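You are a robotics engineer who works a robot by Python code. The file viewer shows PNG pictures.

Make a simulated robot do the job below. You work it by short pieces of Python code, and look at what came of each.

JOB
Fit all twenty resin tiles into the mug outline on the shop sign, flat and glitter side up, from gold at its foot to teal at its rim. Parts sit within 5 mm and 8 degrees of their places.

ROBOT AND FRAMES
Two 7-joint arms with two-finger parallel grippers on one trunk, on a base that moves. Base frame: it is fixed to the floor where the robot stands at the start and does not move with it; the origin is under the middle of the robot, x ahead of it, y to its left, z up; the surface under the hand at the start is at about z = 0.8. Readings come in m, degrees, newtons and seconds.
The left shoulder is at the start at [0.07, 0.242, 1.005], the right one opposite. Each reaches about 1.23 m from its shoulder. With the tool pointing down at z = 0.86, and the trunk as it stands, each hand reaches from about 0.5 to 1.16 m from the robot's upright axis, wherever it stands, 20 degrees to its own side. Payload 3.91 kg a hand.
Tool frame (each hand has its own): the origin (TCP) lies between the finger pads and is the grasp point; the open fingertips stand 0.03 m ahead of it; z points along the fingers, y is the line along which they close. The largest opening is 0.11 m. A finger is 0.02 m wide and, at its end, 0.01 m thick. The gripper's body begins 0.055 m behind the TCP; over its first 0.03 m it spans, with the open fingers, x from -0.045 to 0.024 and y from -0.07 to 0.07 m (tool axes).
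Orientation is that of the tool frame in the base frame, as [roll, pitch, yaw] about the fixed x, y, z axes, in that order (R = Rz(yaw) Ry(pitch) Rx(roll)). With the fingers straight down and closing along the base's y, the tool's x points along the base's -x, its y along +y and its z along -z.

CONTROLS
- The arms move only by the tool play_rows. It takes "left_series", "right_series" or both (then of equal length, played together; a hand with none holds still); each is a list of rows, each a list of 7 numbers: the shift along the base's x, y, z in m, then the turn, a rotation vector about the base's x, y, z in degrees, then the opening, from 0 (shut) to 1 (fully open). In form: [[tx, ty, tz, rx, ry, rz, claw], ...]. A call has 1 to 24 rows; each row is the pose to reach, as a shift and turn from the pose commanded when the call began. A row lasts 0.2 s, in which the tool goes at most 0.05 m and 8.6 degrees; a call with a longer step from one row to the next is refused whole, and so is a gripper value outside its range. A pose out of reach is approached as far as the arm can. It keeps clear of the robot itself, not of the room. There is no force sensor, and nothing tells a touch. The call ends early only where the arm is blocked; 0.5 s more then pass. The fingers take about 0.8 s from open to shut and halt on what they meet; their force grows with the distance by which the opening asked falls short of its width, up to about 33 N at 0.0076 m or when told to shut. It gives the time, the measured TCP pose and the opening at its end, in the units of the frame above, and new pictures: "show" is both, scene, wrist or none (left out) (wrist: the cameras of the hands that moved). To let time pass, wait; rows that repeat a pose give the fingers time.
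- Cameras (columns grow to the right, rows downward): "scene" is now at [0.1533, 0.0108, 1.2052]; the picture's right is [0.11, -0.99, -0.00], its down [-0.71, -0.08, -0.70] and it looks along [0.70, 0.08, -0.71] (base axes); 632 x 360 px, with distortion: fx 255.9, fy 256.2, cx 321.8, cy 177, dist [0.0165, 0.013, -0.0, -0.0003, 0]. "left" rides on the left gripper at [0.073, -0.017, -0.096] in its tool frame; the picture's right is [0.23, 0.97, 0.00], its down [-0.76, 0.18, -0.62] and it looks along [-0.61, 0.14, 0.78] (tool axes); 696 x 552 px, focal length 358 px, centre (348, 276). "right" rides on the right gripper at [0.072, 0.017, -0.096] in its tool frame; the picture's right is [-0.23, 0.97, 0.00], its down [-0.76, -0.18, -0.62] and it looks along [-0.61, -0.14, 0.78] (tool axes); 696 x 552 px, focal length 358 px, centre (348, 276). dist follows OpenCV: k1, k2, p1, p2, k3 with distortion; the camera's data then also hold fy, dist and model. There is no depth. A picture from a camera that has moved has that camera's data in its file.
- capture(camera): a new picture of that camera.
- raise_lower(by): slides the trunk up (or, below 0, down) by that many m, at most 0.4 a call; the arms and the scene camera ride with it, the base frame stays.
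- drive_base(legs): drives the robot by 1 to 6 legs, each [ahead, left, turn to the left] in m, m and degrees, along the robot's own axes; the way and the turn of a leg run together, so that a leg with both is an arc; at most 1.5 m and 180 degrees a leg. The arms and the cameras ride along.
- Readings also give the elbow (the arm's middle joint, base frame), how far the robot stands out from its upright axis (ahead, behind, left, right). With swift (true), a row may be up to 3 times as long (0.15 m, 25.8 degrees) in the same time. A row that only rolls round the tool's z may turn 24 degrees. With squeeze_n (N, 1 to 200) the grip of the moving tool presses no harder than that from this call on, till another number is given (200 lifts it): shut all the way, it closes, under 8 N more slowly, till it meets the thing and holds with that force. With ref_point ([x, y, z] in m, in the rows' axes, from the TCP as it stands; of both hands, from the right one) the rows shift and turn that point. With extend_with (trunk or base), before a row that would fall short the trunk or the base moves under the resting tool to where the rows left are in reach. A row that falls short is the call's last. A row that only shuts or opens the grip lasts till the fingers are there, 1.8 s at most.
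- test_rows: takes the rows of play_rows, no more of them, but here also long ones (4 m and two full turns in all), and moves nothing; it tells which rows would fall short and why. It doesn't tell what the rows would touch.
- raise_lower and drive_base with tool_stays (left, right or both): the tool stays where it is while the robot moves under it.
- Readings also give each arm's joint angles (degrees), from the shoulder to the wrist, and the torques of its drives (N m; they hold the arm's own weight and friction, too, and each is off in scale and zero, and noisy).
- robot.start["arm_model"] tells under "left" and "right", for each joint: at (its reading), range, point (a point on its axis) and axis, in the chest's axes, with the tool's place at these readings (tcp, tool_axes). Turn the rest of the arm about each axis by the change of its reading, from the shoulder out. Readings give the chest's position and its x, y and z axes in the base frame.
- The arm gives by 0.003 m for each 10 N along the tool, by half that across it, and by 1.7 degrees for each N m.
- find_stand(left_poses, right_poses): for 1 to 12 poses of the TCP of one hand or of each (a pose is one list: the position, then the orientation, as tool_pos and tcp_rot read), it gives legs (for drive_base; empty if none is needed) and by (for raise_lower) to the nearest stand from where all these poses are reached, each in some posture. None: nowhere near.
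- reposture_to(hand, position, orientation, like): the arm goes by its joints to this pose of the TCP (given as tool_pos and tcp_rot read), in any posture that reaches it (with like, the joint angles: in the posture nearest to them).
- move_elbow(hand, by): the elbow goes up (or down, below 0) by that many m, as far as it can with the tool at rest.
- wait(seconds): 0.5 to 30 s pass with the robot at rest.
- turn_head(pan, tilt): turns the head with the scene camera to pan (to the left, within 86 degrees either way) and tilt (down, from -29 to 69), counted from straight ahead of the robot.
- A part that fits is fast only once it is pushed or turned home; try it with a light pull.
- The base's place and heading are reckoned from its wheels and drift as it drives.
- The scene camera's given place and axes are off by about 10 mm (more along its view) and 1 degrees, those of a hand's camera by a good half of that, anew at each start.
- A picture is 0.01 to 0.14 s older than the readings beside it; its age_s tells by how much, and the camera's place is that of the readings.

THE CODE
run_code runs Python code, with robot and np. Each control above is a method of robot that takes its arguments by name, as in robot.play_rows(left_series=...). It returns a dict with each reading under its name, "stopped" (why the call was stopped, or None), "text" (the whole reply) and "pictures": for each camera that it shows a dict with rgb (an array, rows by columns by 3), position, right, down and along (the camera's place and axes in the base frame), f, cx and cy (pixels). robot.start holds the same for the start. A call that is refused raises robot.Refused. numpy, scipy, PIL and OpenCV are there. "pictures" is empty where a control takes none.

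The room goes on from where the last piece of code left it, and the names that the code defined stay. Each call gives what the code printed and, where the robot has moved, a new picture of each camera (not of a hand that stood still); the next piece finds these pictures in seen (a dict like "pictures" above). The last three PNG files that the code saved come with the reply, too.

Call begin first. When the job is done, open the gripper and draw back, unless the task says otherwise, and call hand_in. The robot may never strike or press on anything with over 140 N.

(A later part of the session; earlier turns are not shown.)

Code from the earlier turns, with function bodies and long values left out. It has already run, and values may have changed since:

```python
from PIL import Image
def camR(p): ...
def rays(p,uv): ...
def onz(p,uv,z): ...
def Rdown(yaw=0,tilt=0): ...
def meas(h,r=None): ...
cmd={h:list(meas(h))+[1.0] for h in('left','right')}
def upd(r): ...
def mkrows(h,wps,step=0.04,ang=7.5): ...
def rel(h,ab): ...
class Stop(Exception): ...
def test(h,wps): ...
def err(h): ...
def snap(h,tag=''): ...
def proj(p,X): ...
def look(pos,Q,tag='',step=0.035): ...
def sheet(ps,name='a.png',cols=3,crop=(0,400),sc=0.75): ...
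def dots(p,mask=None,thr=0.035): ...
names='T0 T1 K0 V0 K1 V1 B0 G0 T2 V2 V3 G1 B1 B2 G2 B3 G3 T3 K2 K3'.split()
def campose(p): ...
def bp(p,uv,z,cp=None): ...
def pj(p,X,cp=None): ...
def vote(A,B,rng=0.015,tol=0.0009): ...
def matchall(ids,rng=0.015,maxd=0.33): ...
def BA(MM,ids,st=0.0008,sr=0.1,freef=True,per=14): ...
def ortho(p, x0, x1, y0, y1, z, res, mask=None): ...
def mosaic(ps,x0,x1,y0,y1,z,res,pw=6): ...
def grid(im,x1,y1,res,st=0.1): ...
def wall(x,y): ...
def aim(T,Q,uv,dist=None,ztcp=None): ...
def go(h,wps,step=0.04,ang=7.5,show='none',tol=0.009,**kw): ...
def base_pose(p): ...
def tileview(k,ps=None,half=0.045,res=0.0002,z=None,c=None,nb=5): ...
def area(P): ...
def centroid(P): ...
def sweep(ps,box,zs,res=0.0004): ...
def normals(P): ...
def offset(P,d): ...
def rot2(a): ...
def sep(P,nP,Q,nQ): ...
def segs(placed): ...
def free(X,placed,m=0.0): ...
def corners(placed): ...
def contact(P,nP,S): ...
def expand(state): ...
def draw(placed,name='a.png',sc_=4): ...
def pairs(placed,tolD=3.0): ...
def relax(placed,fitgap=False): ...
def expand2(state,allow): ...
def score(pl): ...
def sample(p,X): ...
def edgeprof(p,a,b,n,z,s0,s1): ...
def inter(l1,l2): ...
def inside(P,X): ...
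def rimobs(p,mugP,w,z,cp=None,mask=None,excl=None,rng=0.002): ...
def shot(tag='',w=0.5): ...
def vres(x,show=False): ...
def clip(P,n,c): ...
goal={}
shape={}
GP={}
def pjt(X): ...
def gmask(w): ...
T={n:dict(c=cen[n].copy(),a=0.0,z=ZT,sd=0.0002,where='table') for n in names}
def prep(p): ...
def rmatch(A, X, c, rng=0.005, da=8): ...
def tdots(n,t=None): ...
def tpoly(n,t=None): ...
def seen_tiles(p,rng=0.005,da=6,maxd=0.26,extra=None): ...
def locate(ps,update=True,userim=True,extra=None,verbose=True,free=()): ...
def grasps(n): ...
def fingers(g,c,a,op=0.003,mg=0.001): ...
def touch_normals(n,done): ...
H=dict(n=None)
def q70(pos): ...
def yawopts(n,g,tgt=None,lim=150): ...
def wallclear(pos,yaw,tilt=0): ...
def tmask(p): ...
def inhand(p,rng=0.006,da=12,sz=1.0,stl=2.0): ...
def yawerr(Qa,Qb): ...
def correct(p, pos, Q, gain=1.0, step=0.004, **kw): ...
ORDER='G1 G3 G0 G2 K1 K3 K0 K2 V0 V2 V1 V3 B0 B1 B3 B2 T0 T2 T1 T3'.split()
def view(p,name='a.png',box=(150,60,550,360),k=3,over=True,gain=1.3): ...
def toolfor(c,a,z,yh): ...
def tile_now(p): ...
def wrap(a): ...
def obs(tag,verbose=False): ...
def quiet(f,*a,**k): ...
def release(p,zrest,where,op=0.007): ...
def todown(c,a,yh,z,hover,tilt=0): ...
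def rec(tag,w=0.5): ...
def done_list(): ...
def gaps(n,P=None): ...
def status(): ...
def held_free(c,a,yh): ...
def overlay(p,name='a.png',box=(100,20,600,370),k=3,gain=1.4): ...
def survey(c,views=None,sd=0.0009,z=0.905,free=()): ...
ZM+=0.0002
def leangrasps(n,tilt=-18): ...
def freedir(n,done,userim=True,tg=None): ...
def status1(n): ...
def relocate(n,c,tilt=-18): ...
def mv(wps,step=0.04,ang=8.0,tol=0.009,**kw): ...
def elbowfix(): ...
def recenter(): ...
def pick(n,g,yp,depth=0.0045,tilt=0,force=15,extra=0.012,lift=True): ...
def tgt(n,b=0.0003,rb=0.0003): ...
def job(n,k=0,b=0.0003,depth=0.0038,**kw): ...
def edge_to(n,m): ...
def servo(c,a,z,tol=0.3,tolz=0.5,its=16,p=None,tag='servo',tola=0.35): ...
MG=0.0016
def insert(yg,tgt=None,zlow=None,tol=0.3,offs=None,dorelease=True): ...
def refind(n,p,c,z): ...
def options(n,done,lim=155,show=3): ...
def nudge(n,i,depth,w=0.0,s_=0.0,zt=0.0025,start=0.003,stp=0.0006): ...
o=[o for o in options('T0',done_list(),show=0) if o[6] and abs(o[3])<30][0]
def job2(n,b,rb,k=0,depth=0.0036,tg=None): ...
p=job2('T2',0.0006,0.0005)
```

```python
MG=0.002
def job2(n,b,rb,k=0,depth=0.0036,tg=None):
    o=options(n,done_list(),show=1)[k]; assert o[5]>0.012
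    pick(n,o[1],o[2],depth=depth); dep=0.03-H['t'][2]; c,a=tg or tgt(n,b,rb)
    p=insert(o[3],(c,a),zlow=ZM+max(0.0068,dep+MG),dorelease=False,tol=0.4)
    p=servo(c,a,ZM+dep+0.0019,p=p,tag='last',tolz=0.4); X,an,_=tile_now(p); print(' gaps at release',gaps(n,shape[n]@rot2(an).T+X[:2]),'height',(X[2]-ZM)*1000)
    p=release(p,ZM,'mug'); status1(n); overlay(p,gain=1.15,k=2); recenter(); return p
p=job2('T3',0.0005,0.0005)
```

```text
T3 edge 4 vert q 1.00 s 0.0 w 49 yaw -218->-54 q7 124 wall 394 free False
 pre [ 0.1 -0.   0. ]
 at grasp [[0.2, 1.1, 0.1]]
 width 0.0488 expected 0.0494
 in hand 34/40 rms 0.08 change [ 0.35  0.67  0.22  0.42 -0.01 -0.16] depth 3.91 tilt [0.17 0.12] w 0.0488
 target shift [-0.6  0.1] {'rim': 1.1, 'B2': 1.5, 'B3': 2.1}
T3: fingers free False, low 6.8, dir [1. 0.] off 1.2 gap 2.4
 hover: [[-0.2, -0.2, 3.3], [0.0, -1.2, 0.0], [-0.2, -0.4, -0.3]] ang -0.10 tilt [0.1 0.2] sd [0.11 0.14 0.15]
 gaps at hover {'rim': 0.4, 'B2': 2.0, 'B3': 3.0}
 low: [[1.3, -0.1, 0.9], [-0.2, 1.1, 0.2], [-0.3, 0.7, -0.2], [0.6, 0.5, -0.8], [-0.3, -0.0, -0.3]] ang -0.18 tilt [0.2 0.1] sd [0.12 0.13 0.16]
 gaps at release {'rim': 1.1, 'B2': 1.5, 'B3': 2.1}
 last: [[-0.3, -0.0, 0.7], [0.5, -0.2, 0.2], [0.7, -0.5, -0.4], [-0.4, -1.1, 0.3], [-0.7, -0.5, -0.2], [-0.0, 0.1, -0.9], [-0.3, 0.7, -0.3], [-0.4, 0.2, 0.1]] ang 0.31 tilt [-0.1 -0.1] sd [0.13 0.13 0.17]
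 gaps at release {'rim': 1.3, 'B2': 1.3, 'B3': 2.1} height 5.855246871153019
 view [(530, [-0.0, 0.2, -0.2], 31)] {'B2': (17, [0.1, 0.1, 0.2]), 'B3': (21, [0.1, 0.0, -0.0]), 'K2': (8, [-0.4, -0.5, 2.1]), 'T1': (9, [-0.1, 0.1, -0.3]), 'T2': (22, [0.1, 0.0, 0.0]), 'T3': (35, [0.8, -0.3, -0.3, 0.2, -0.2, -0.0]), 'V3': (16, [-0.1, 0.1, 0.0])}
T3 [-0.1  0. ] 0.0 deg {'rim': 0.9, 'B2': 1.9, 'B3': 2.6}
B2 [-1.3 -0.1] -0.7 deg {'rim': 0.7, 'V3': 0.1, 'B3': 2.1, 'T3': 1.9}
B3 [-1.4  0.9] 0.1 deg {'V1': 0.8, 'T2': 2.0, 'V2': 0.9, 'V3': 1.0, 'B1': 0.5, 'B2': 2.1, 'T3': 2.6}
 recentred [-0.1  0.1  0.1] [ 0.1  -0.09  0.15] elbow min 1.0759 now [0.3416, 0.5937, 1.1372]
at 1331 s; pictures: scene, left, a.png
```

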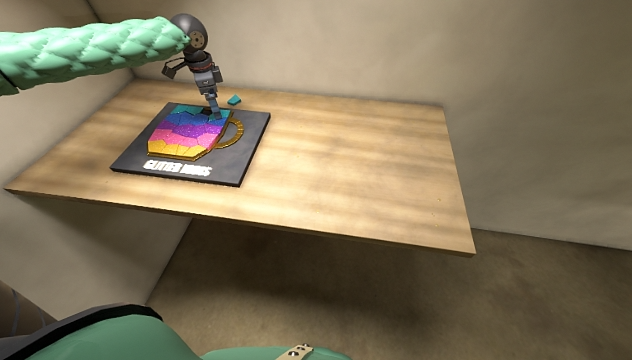

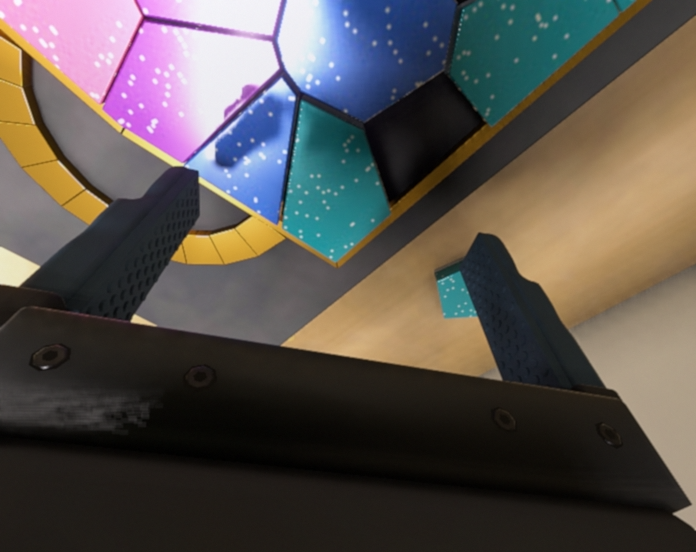

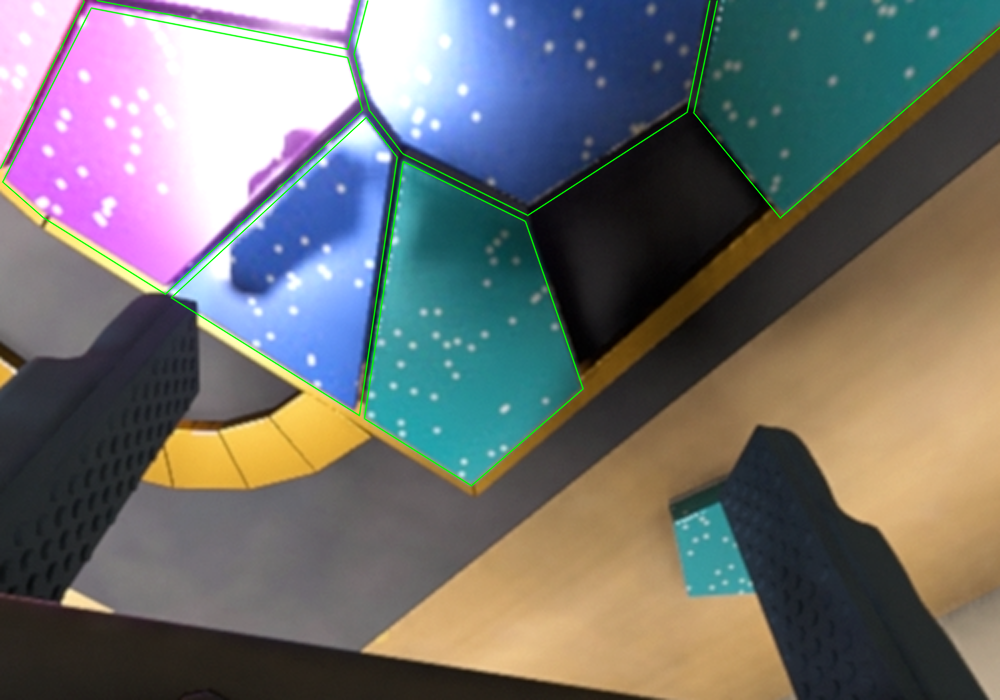

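```python
ps,U=survey((0.79,0.43),sd=0.0006,free=('T0','T2','T3','B3','B2','B1'),z=0.91,views=[-90,5])
print('T1 at nominal',gaps('T1',GP['T1']))
_lg=leangrasps
leangrasps=lambda n,tilt=-18:[o for o in _lg(n,tilt) if o[5]>=38]
p=relocate('T1',(0.745,-0.03)); options('T1',done_list()); recenter()
```

```text
view [(531, [0.0, 0.6, -1.0], 31), (532, [0.2, 0.3, -0.8], 11)] {'B0': (31, [-0.0, -0.0, -0.0]), 'B1': (48, [-0.2, 0.2, -0.1, 0.2, 0.0, -0.1]), 'B2': (37, [0.2, -0.0, -0.0, 0.3, 0.0, 0.1]), 'B3': (56, [0.1, -0.1, -0.0, 0.3, 0.1, -0.2]), 'K0': (18, [-0.1, -0.1, 0.1]), 'K3': (25, [-0.2, -0.1, 0.1]), 'T0': (22, [-0.2, -0.2, -0.1, 0.5, 0.0, -0.5]), 'T2': (52, [0.1, -0.2, 0.0, 0.0, -0.3, 0.0]), 'T3': (67, [0.1, -0.1, 0.0, 0.2, -0.2, -0.2]), 'V0': (21, [-0.1, 0.1, 0.1]), 'V1': (10, [-0.2, -0.1, 0.1]), 'V2': (49, [-0.1, -0.1, 0.0]), 'V3': (35, [0.3, -0.2, -0.3])}
G1 [-0.3 -0.2] 0.1 deg {'rim': 0.5, 'K0': 0.9, 'G3': 1.7, 'K2': 0.8}
G3 [0.  0.2] 0.2 deg {'rim': 0.9, 'K0': 0.5, 'G0': 1.0, 'G1': 1.7, 'K3': 3.7}
G0 [-0.1 -0. ] -0.2 deg {'rim': 0.7, 'K0': 1.0, 'G2': 0.7, 'G3': 1.0, 'K3': 0.3}
G2 [-0.4 -0.4] 0.4 deg {'rim': 0.3, 'K1': 0.7, 'G0': 0.7, 'K3': 0.7}
K1 [-0.7 -0.4] 1.0 deg {'rim': 0.6, 'V0': 0.1, 'V2': 1.1, 'G2': 0.7, 'K3': 1.0}
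K3 [-0.9 -0.2] 0.4 deg {'K0': 1.0, 'K1': 1.0, 'V1': 2.9, 'G0': 0.3, 'V2': 0.6, 'G2': 0.7, 'G3': 3.7}
K0 [-0.6 -0.2] -0.3 deg {'V1': 0.9, 'G0': 1.0, 'V2': 0.6, 'G1': 0.9, 'G3': 0.5, 'K2': 0.2, 'K3': 1.0}
K2 [-0.4  0.9] 1.1 deg {'rim': 1.1, 'K0': 0.2, 'V1': 0.4, 'V3': 1.0, 'G1': 0.8}
V0 [-1.9 -0. ] 0.9 deg {'rim': 0.4, 'K1': 0.1, 'B0': 0.8, 'V2': 1.5, 'B1': 1.8}
V2 [-1.4 -0.4] 0.1 deg {'K0': 0.6, 'V0': 1.5, 'K1': 1.1, 'V1': 0.5, 'B0': 1.1, 'B1': 0.4, 'B3': 1.1, 'K3': 0.6}
V1 [-0.8  0.4] 0.3 deg {'K0': 0.9, 'V2': 0.5, 'V3': 0.4, 'B3': 1.0, 'K2': 0.4, 'K3': 2.9}
V3 [-0.7  0.8] 1.3 deg {'rim': 1.2, 'V1': 0.4, 'B2': 0.1, 'B3': 1.0, 'K2': 1.0}
B0 [-2.4  0.1] 0.7 deg {'rim': 0.5, 'T0': 2.7, 'V0': 0.8, 'V2': 1.1, 'B1': 0.8}
B1 [-2.6 -0. ] 0.0 deg {'T0': 2.4, 'V0': 1.8, 'B0': 0.8, 'T2': 3.5, 'V2': 0.4, 'B3': 0.8}
B3 [-1.3  0.8] 0.1 deg {'V1': 1.0, 'T2': 1.9, 'V2': 1.1, 'V3': 1.0, 'B1': 0.8, 'B2': 2.0, 'T3': 2.6}
B2 [-1.1 -0.1] -0.7 deg {'rim': 0.6, 'V3': 0.1, 'B3': 2.0, 'T3': 1.8}
T0 [-0.4 -0.2] 0.6 deg {'rim': 0.9, 'B0': 2.7, 'T2': 0.4, 'B1': 2.4}
T2 [-0.   0.6] -0.2 deg {'rim': 0.7, 'T0': 0.4, 'B1': 3.5, 'B3': 1.9}
T3 [-0. -0.] 0.0 deg {'rim': 0.8, 'B2': 1.8, 'B3': 2.6}
T1 at nominal {'rim': 0.8, 'T2': 1.8, 'B3': 2.7, 'T3': 1.3}
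lean grasp (np.float64(-8.0), np.float64(0.2), np.float64(18.0), 52)
turn by (np.float64(0.97), np.int64(0))
 pre [ 0.1  0.1 -0.1]
 at grasp [[0.2, -0.6, 0.0]]
 width 0.0354 expected 0.0365
 in hand 18/18 rms 0.10 change [ 0.71 -1.02 -0.14 -0.29  0.27  1.71] depth 6.31 tilt [-17.67   0.28] w 0.0354
 in hand 18/18 rms 0.09 change [ 0.01 -0.01 -0.02 -0.02  0.03  0.08] depth 6.19 tilt [-17.64   0.3 ] w 0.0354
 view [(537, [0.0, 0.0, 0.0], 0)] {}
 servo: [[1.4, -1.3, 5.9], [0.3, 0.4, 0.7]] ang 0.03 tilt [0.  0.1] sd [0.5 0.5 0.5]
 view [(539, [0.0, 0.0, -0.0], 0)] {'T1': (18, [-0.7, -0.5, 0.0, 0.1, -0.1, -0.0])}
  T1 edge 3 vert q 0.97 s 1.0 w 46 yaw 56->-19 q7 129 wall 215 free False
  T1 edge 0 vert q 0.75 s -8.0 w 36 yaw -189->96 q7 127 wall 185 free False
  T1 edge 0 vert q 0.75 s -8.0 w 36 yaw -9->-84 q7 64 wall 228 free False
 recentred [ 0.4 -0.3 -0. ] [-0.03  0.11 -0.09] elbow min 1.0538 now [0.5435, 0.4399, 1.0803]
at 1362 s; pictures: scene, left, b.png
```

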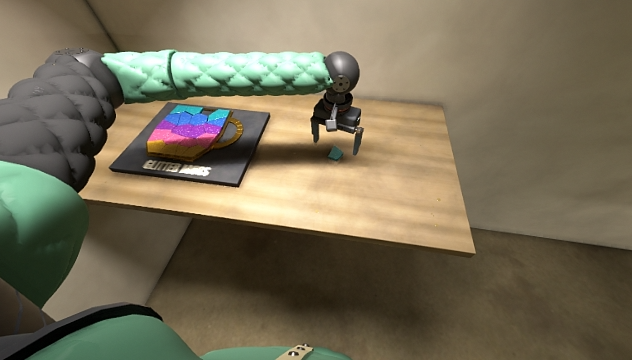

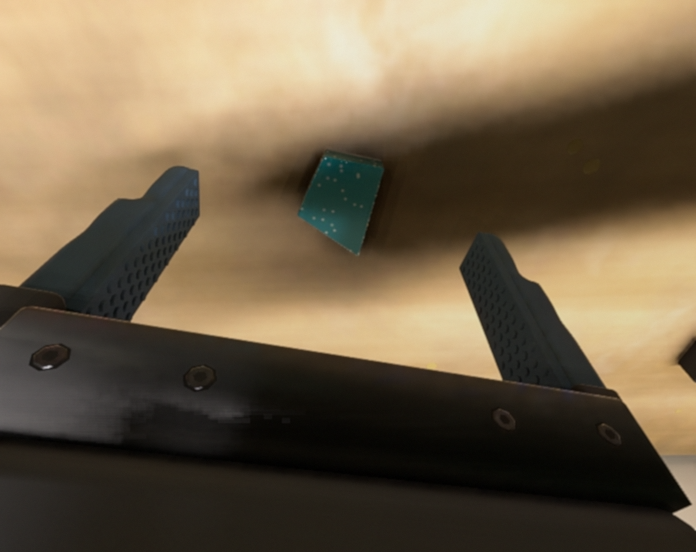

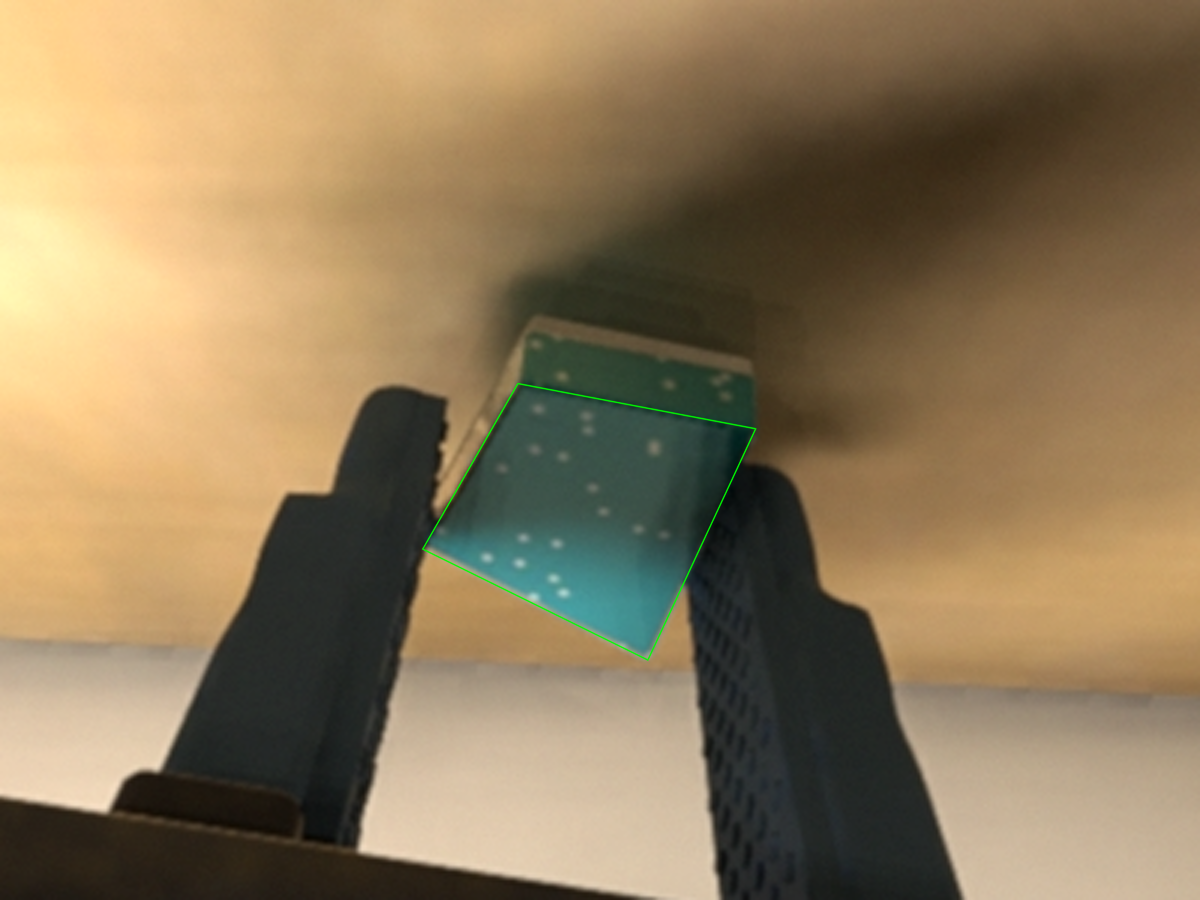

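```python
p=job2('T1',0.0007,0.0006)
```

```text
T1 edge 3 vert q 0.97 s 1.0 w 46 yaw 56->-19 q7 129 wall 215 free False
 pre [ 0.2 -0.1  0.1]
 at grasp [[-0.1, 0.4, 0.4]]
 width 0.0457 expected 0.0463
 in hand 17/18 rms 0.06 change [-0.76  0.22  0.36  0.03 -0.11  0.25] depth 3.64 tilt [ 0.08 -0.01] w 0.0457
 target shift [-0.7 -0.1] {'rim': 1.5, 'T2': 1.8, 'B3': 2.0, 'T3': 1.0}
T1: fingers free False, low 6.8, dir [1. 0.] off 4.0 gap 2.3
 hover: [[-1.2, -1.0, 2.9], [-0.6, -0.2, -0.6]] ang 0.10 tilt [-0.2 -0.1] sd [0.1  0.1  0.12]
 gaps at hover {'rim': -1.9, 'T2': 2.5, 'T3': 2.0}
 low: [[4.2, 1.0, 0.8], [1.4, -0.8, -0.1], [1.2, -0.1, 0.4], [-0.0, 0.3, -0.3]] ang -0.17 tilt [0.2 0. ] sd [0.09 0.09 0.11]
 gaps at release {'rim': 1.5, 'T2': 1.6, 'B3': 1.7, 'T3': 1.4}
 last: [[-0.0, 0.3, 0.9], [-0.1, 0.0, -0.6], [0.1, -0.3, -0.3]] ang -0.09 tilt [-0.1 -0.1] sd [0.09 0.09 0.11]
 gaps at release {'rim': 1.4, 'T2': 2.3, 'B3': 1.9, 'T3': 0.8} height 5.26605699302074
 view [(552, [0.0, 0.3, -0.3], 10)] {'B0': (7, [-0.0, -0.0, 0.0]), 'B1': (21, [-0.0, -0.0, -0.0]), 'B2': (16, [-0.1, 0.1, 0.1]), 'B3': (33, [-0.1, -0.0, -0.0]), 'T0': (23, [0.0, -0.0, -0.0]), 'T1': (18, [-0.1, 0.1, 0.4, 0.0, -0.1, -0.0]), 'T2': (27, [-0.0, -0.1, -0.1]), 'T3': (29, [-0.1, 0.0, -0.1])}
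T1 [-0.7 -0.4] 0.3 deg {'rim': 1.4, 'T2': 2.0, 'B3': 1.9, 'T3': 0.9}
T2 [-0.1  0.7] -0.2 deg {'rim': 0.7, 'T0': 0.7, 'T1': 2.0, 'B1': 3.6, 'B3': 1.9}
B3 [-1.2  0.8] 0.2 deg {'T1': 1.9, 'V1': 1.1, 'T2': 1.9, 'V2': 1.2, 'V3': 1.1, 'B1': 0.8, 'B2': 1.9, 'T3': 2.5}
T3 [-0.4 -0.1] 0.1 deg {'rim': 0.8, 'T1': 0.9, 'B2': 1.2, 'B3': 2.5}
 recentred [ 0.  -0.2  0.1] [-0.13 -0.04  0.02] elbow min 1.0695 now [0.3301, 0.5984, 1.1564]
at 1393 s; pictures: scene, left, a.png
```

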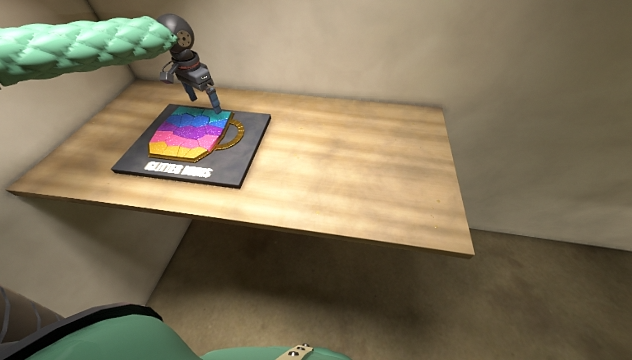

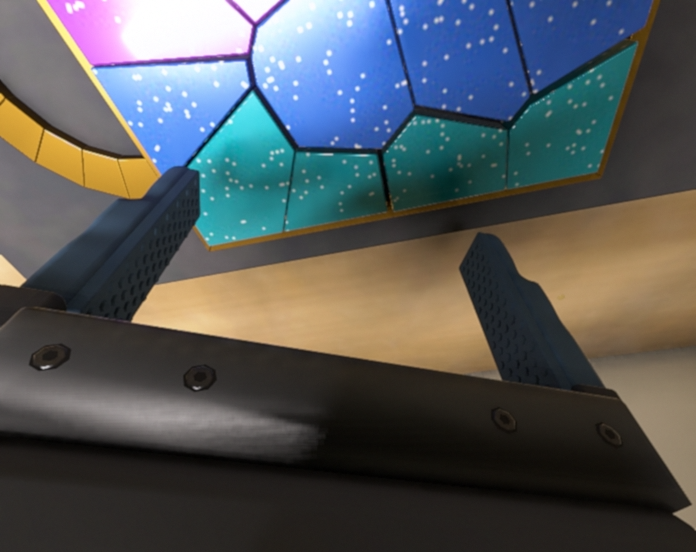

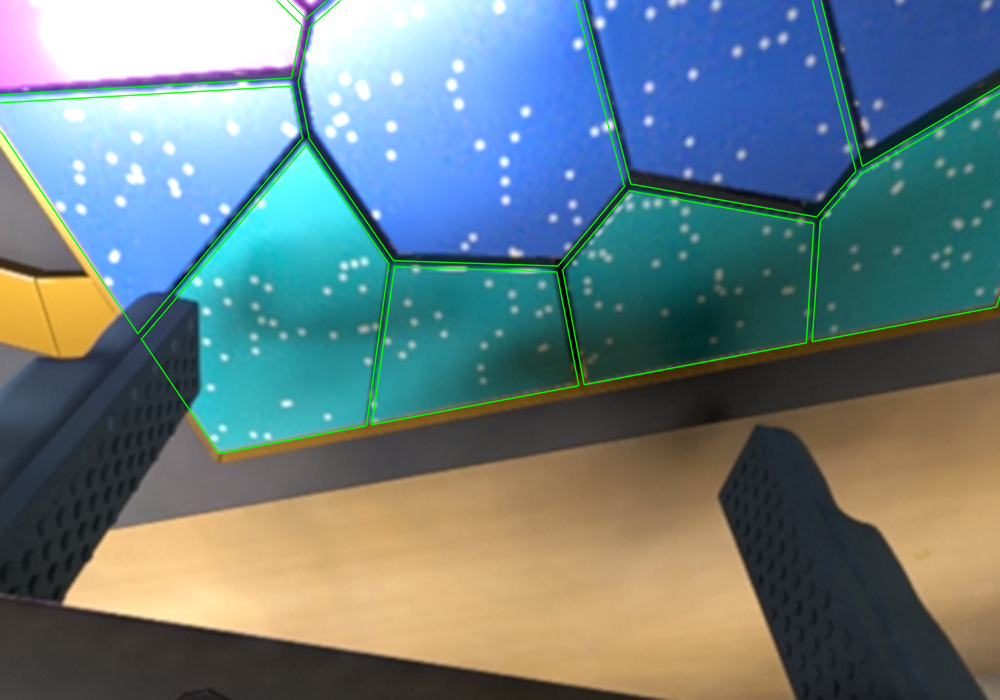

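```python
ps=[]
for pos,y in [((0.77,0.39),-20),((0.77,0.49),60),((0.70,0.48),100),((0.65,0.47),10),((0.65,0.38),-60),((0.70,0.39),-120),((0.74,0.44),-170),((0.66,0.44),-170)]:
    mv([dict(p=np.r_[cmd['left'][0][:2],0.92],step=0.015),dict(p=np.r_[pos,0.92],yaw=y,tilt=0,g=1.0)]); ps.append(shot('final'))
for n in names: T[n]['sd']=0.001
U=locate(ps,free=names,verbose=False)
for n in ORDER:
    print(n,'off %.1f mm'%(np.linalg.norm(T[n]['c']-goal[n][0])*1000),'worst corner %.1f'%(np.linalg.norm(tpoly(n)-GP[n],axis=1).max()*1000),'turn %.1f'%np.degrees(wrap(T[n]['a']-goal[n][1])),'dz %.1f'%U[n][3],'tilt %.1f'%np.hypot(*U[n][4:]))
im=mosaic(ps,0.57,0.85,0.30,0.57,ZM,0.0003,pw=2); Image.fromarray(im).save('a.png')
```

```text
G1 off 0.2 mm worst corner 0.2 turn 0.1 dz 0.4 tilt 0.5
G3 off 0.3 mm worst corner 0.3 turn 0.1 dz 0.3 tilt 0.4
G0 off 0.2 mm worst corner 0.2 turn 0.0 dz 0.4 tilt 0.3
G2 off 0.4 mm worst corner 0.5 turn 0.3 dz 0.2 tilt 0.0
K1 off 1.1 mm worst corner 1.6 turn 1.1 dz 0.2 tilt 0.2
K3 off 0.9 mm worst corner 1.1 turn 0.4 dz 0.3 tilt 0.1
K0 off 0.6 mm worst corner 0.7 turn -0.2 dz 0.3 tilt 0.1
K2 off 1.3 mm worst corner 1.3 turn 0.2 dz 0.3 tilt 0.2
V0 off 2.0 mm worst corner 2.4 turn 0.9 dz 0.2 tilt 0.1
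V2 off 1.4 mm worst corner 1.5 turn 0.2 dz 0.2 tilt 0.1
V1 off 1.0 mm worst corner 1.2 turn 0.3 dz 0.2 tilt 0.3
V3 off 1.2 mm worst corner 2.0 turn 1.3 dz 0.2 tilt 0.1
B0 off 2.5 mm worst corner 2.9 turn 0.8 dz 0.2 tilt 0.2
B1 off 2.7 mm worst corner 2.7 turn 0.1 dz 0.2 tilt 0.1
B3 off 1.6 mm worst corner 1.7 turn 0.1 dz 0.2 tilt 0.1
B2 off 1.1 mm worst corner 1.4 turn -0.7 dz 0.2 tilt 0.1
T0 off 0.4 mm worst corner 0.8 turn 0.8 dz 0.2 tilt 0.3
T2 off 0.7 mm worst corner 0.8 turn -0.2 dz 0.0 tilt 0.4
T1 off 0.6 mm worst corner 0.8 turn 0.3 dz 0.1 tilt 0.0
T3 off 0.3 mm worst corner 0.3 turn 0.1 dz 0.1 tilt 0.0
at 1415 s; pictures: scene, left, a.png
```

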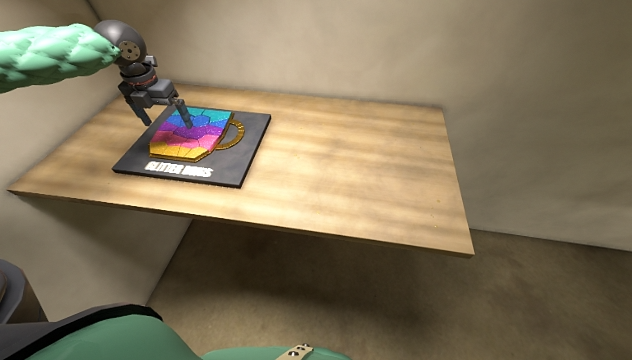

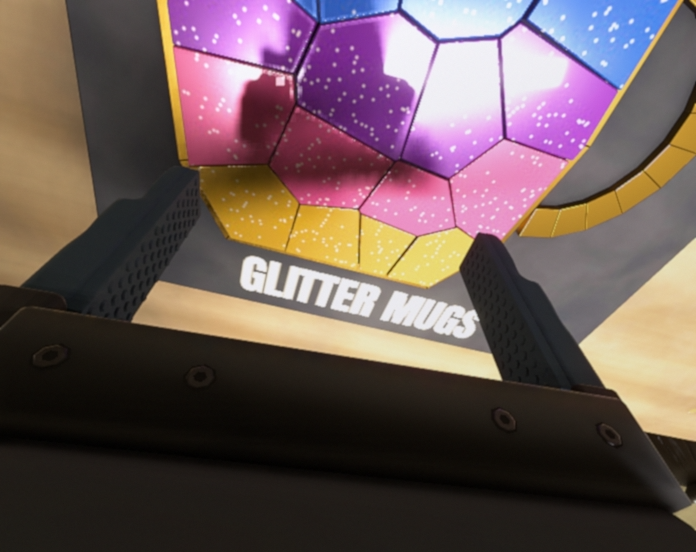

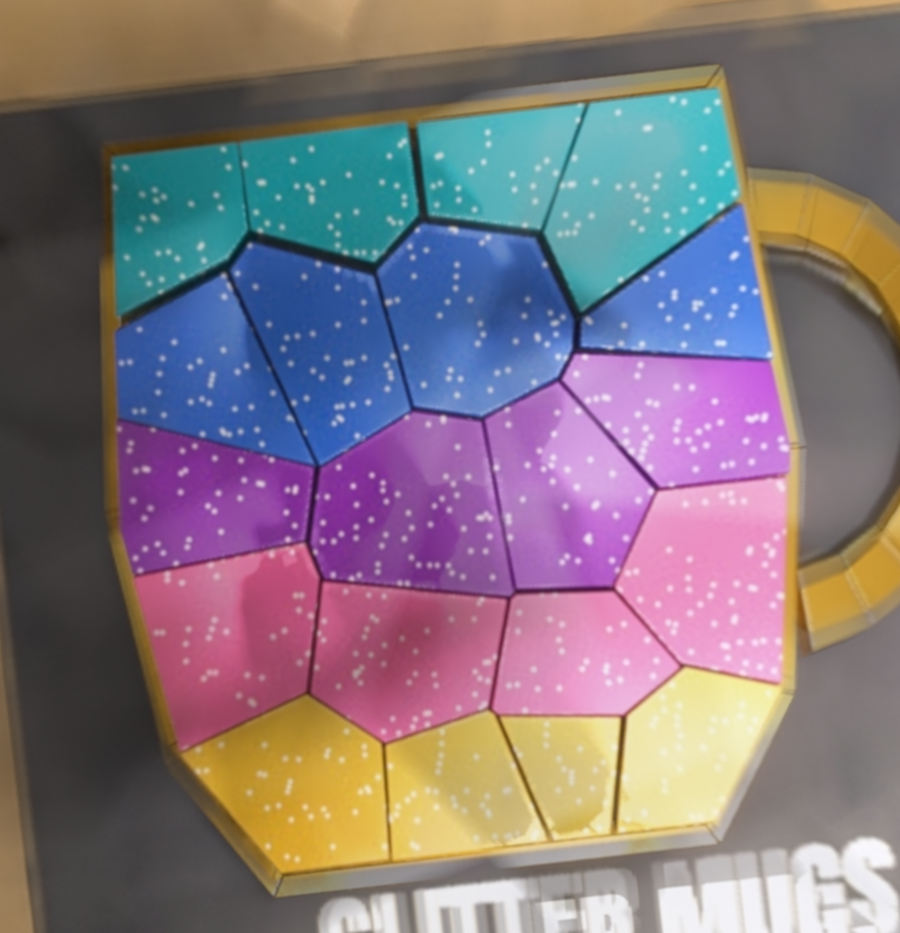

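```python
mv([dict(p=(0.66,0.42,1.0),step=0.02),dict(p=(0.66,0.05,1.08),yaw=-20,g=1.0,step=0.03)])
upd(robot.wait(seconds=2)); r=upd(robot.turn_head(pan=35,tilt=45)); print(r['left_tool_pos'],r['left_width'],r['left_elbow'],r['right_tool_pos'],r['right_width'])
Image.fromarray(r['pictures']['scene']['rgb']).resize((1580,900),Image.LANCZOS).save('a.png')
```

```text
[0.6626, 0.0488, 1.0796] 0.1094 [0.4867, 0.5056, 1.1478] [0.7243, -0.7137, 1.1496] 0.11
at 1425 s; pictures: scene, left, a.png
```

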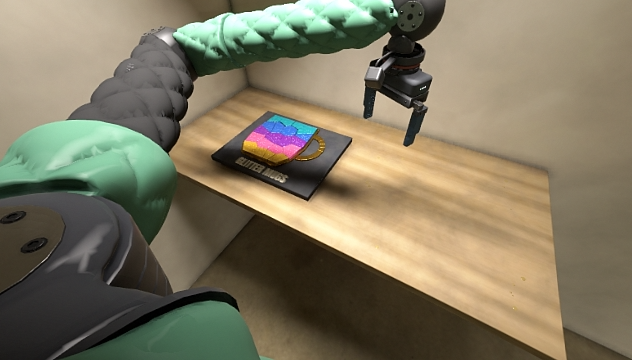

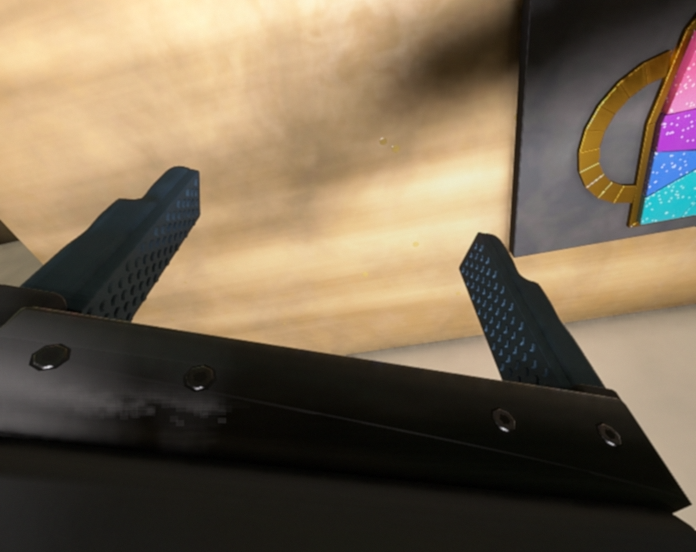

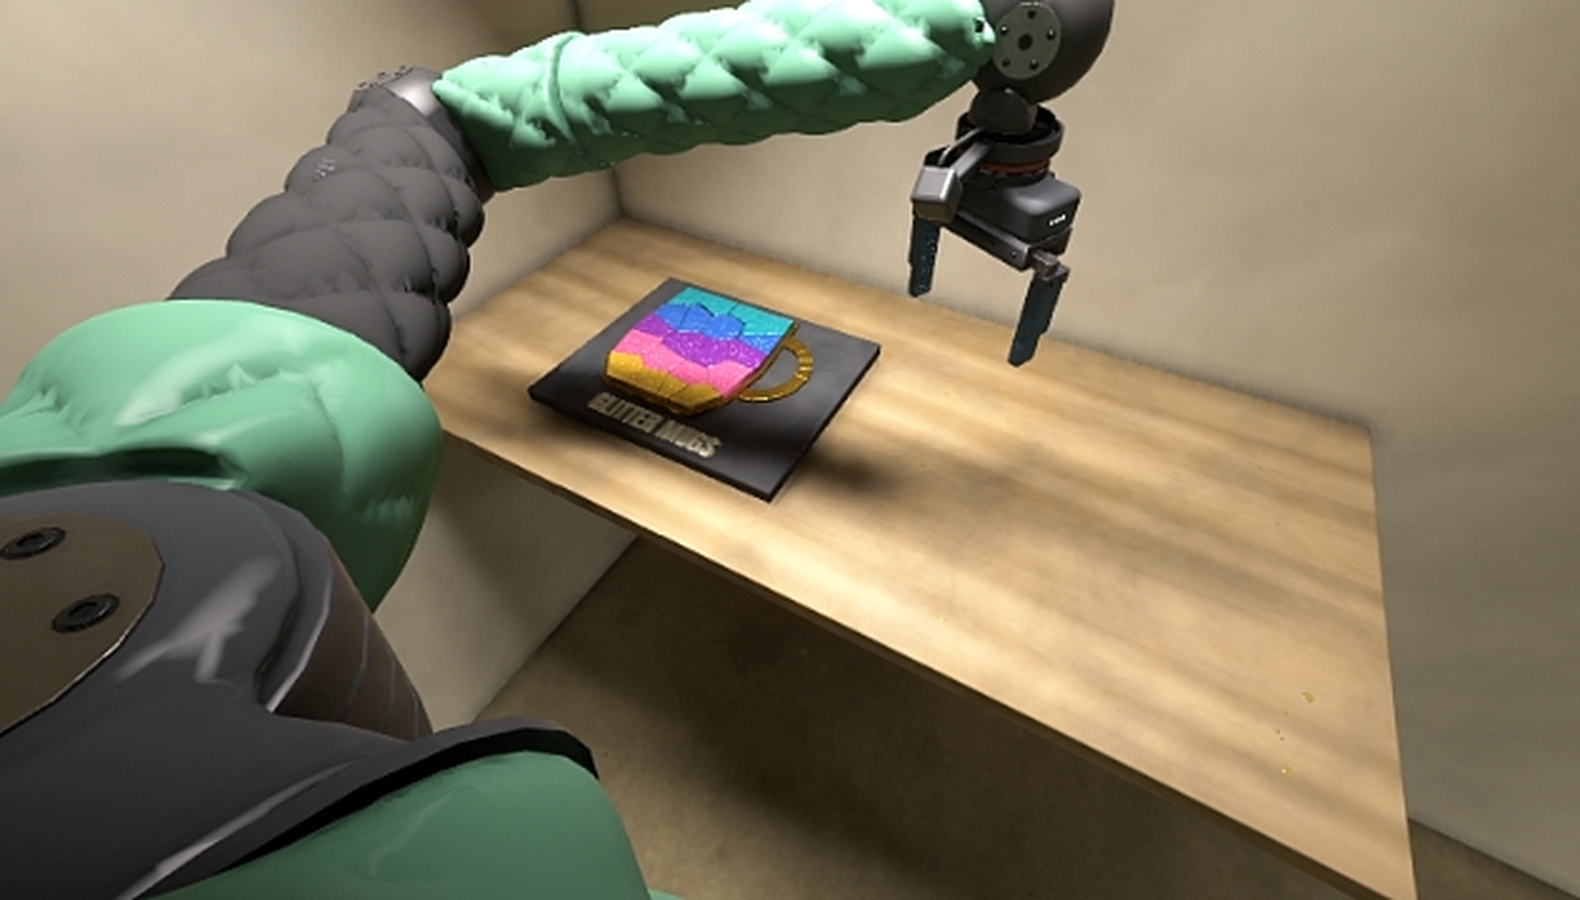

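Request:
hand_in()

```text
Handed in.
```

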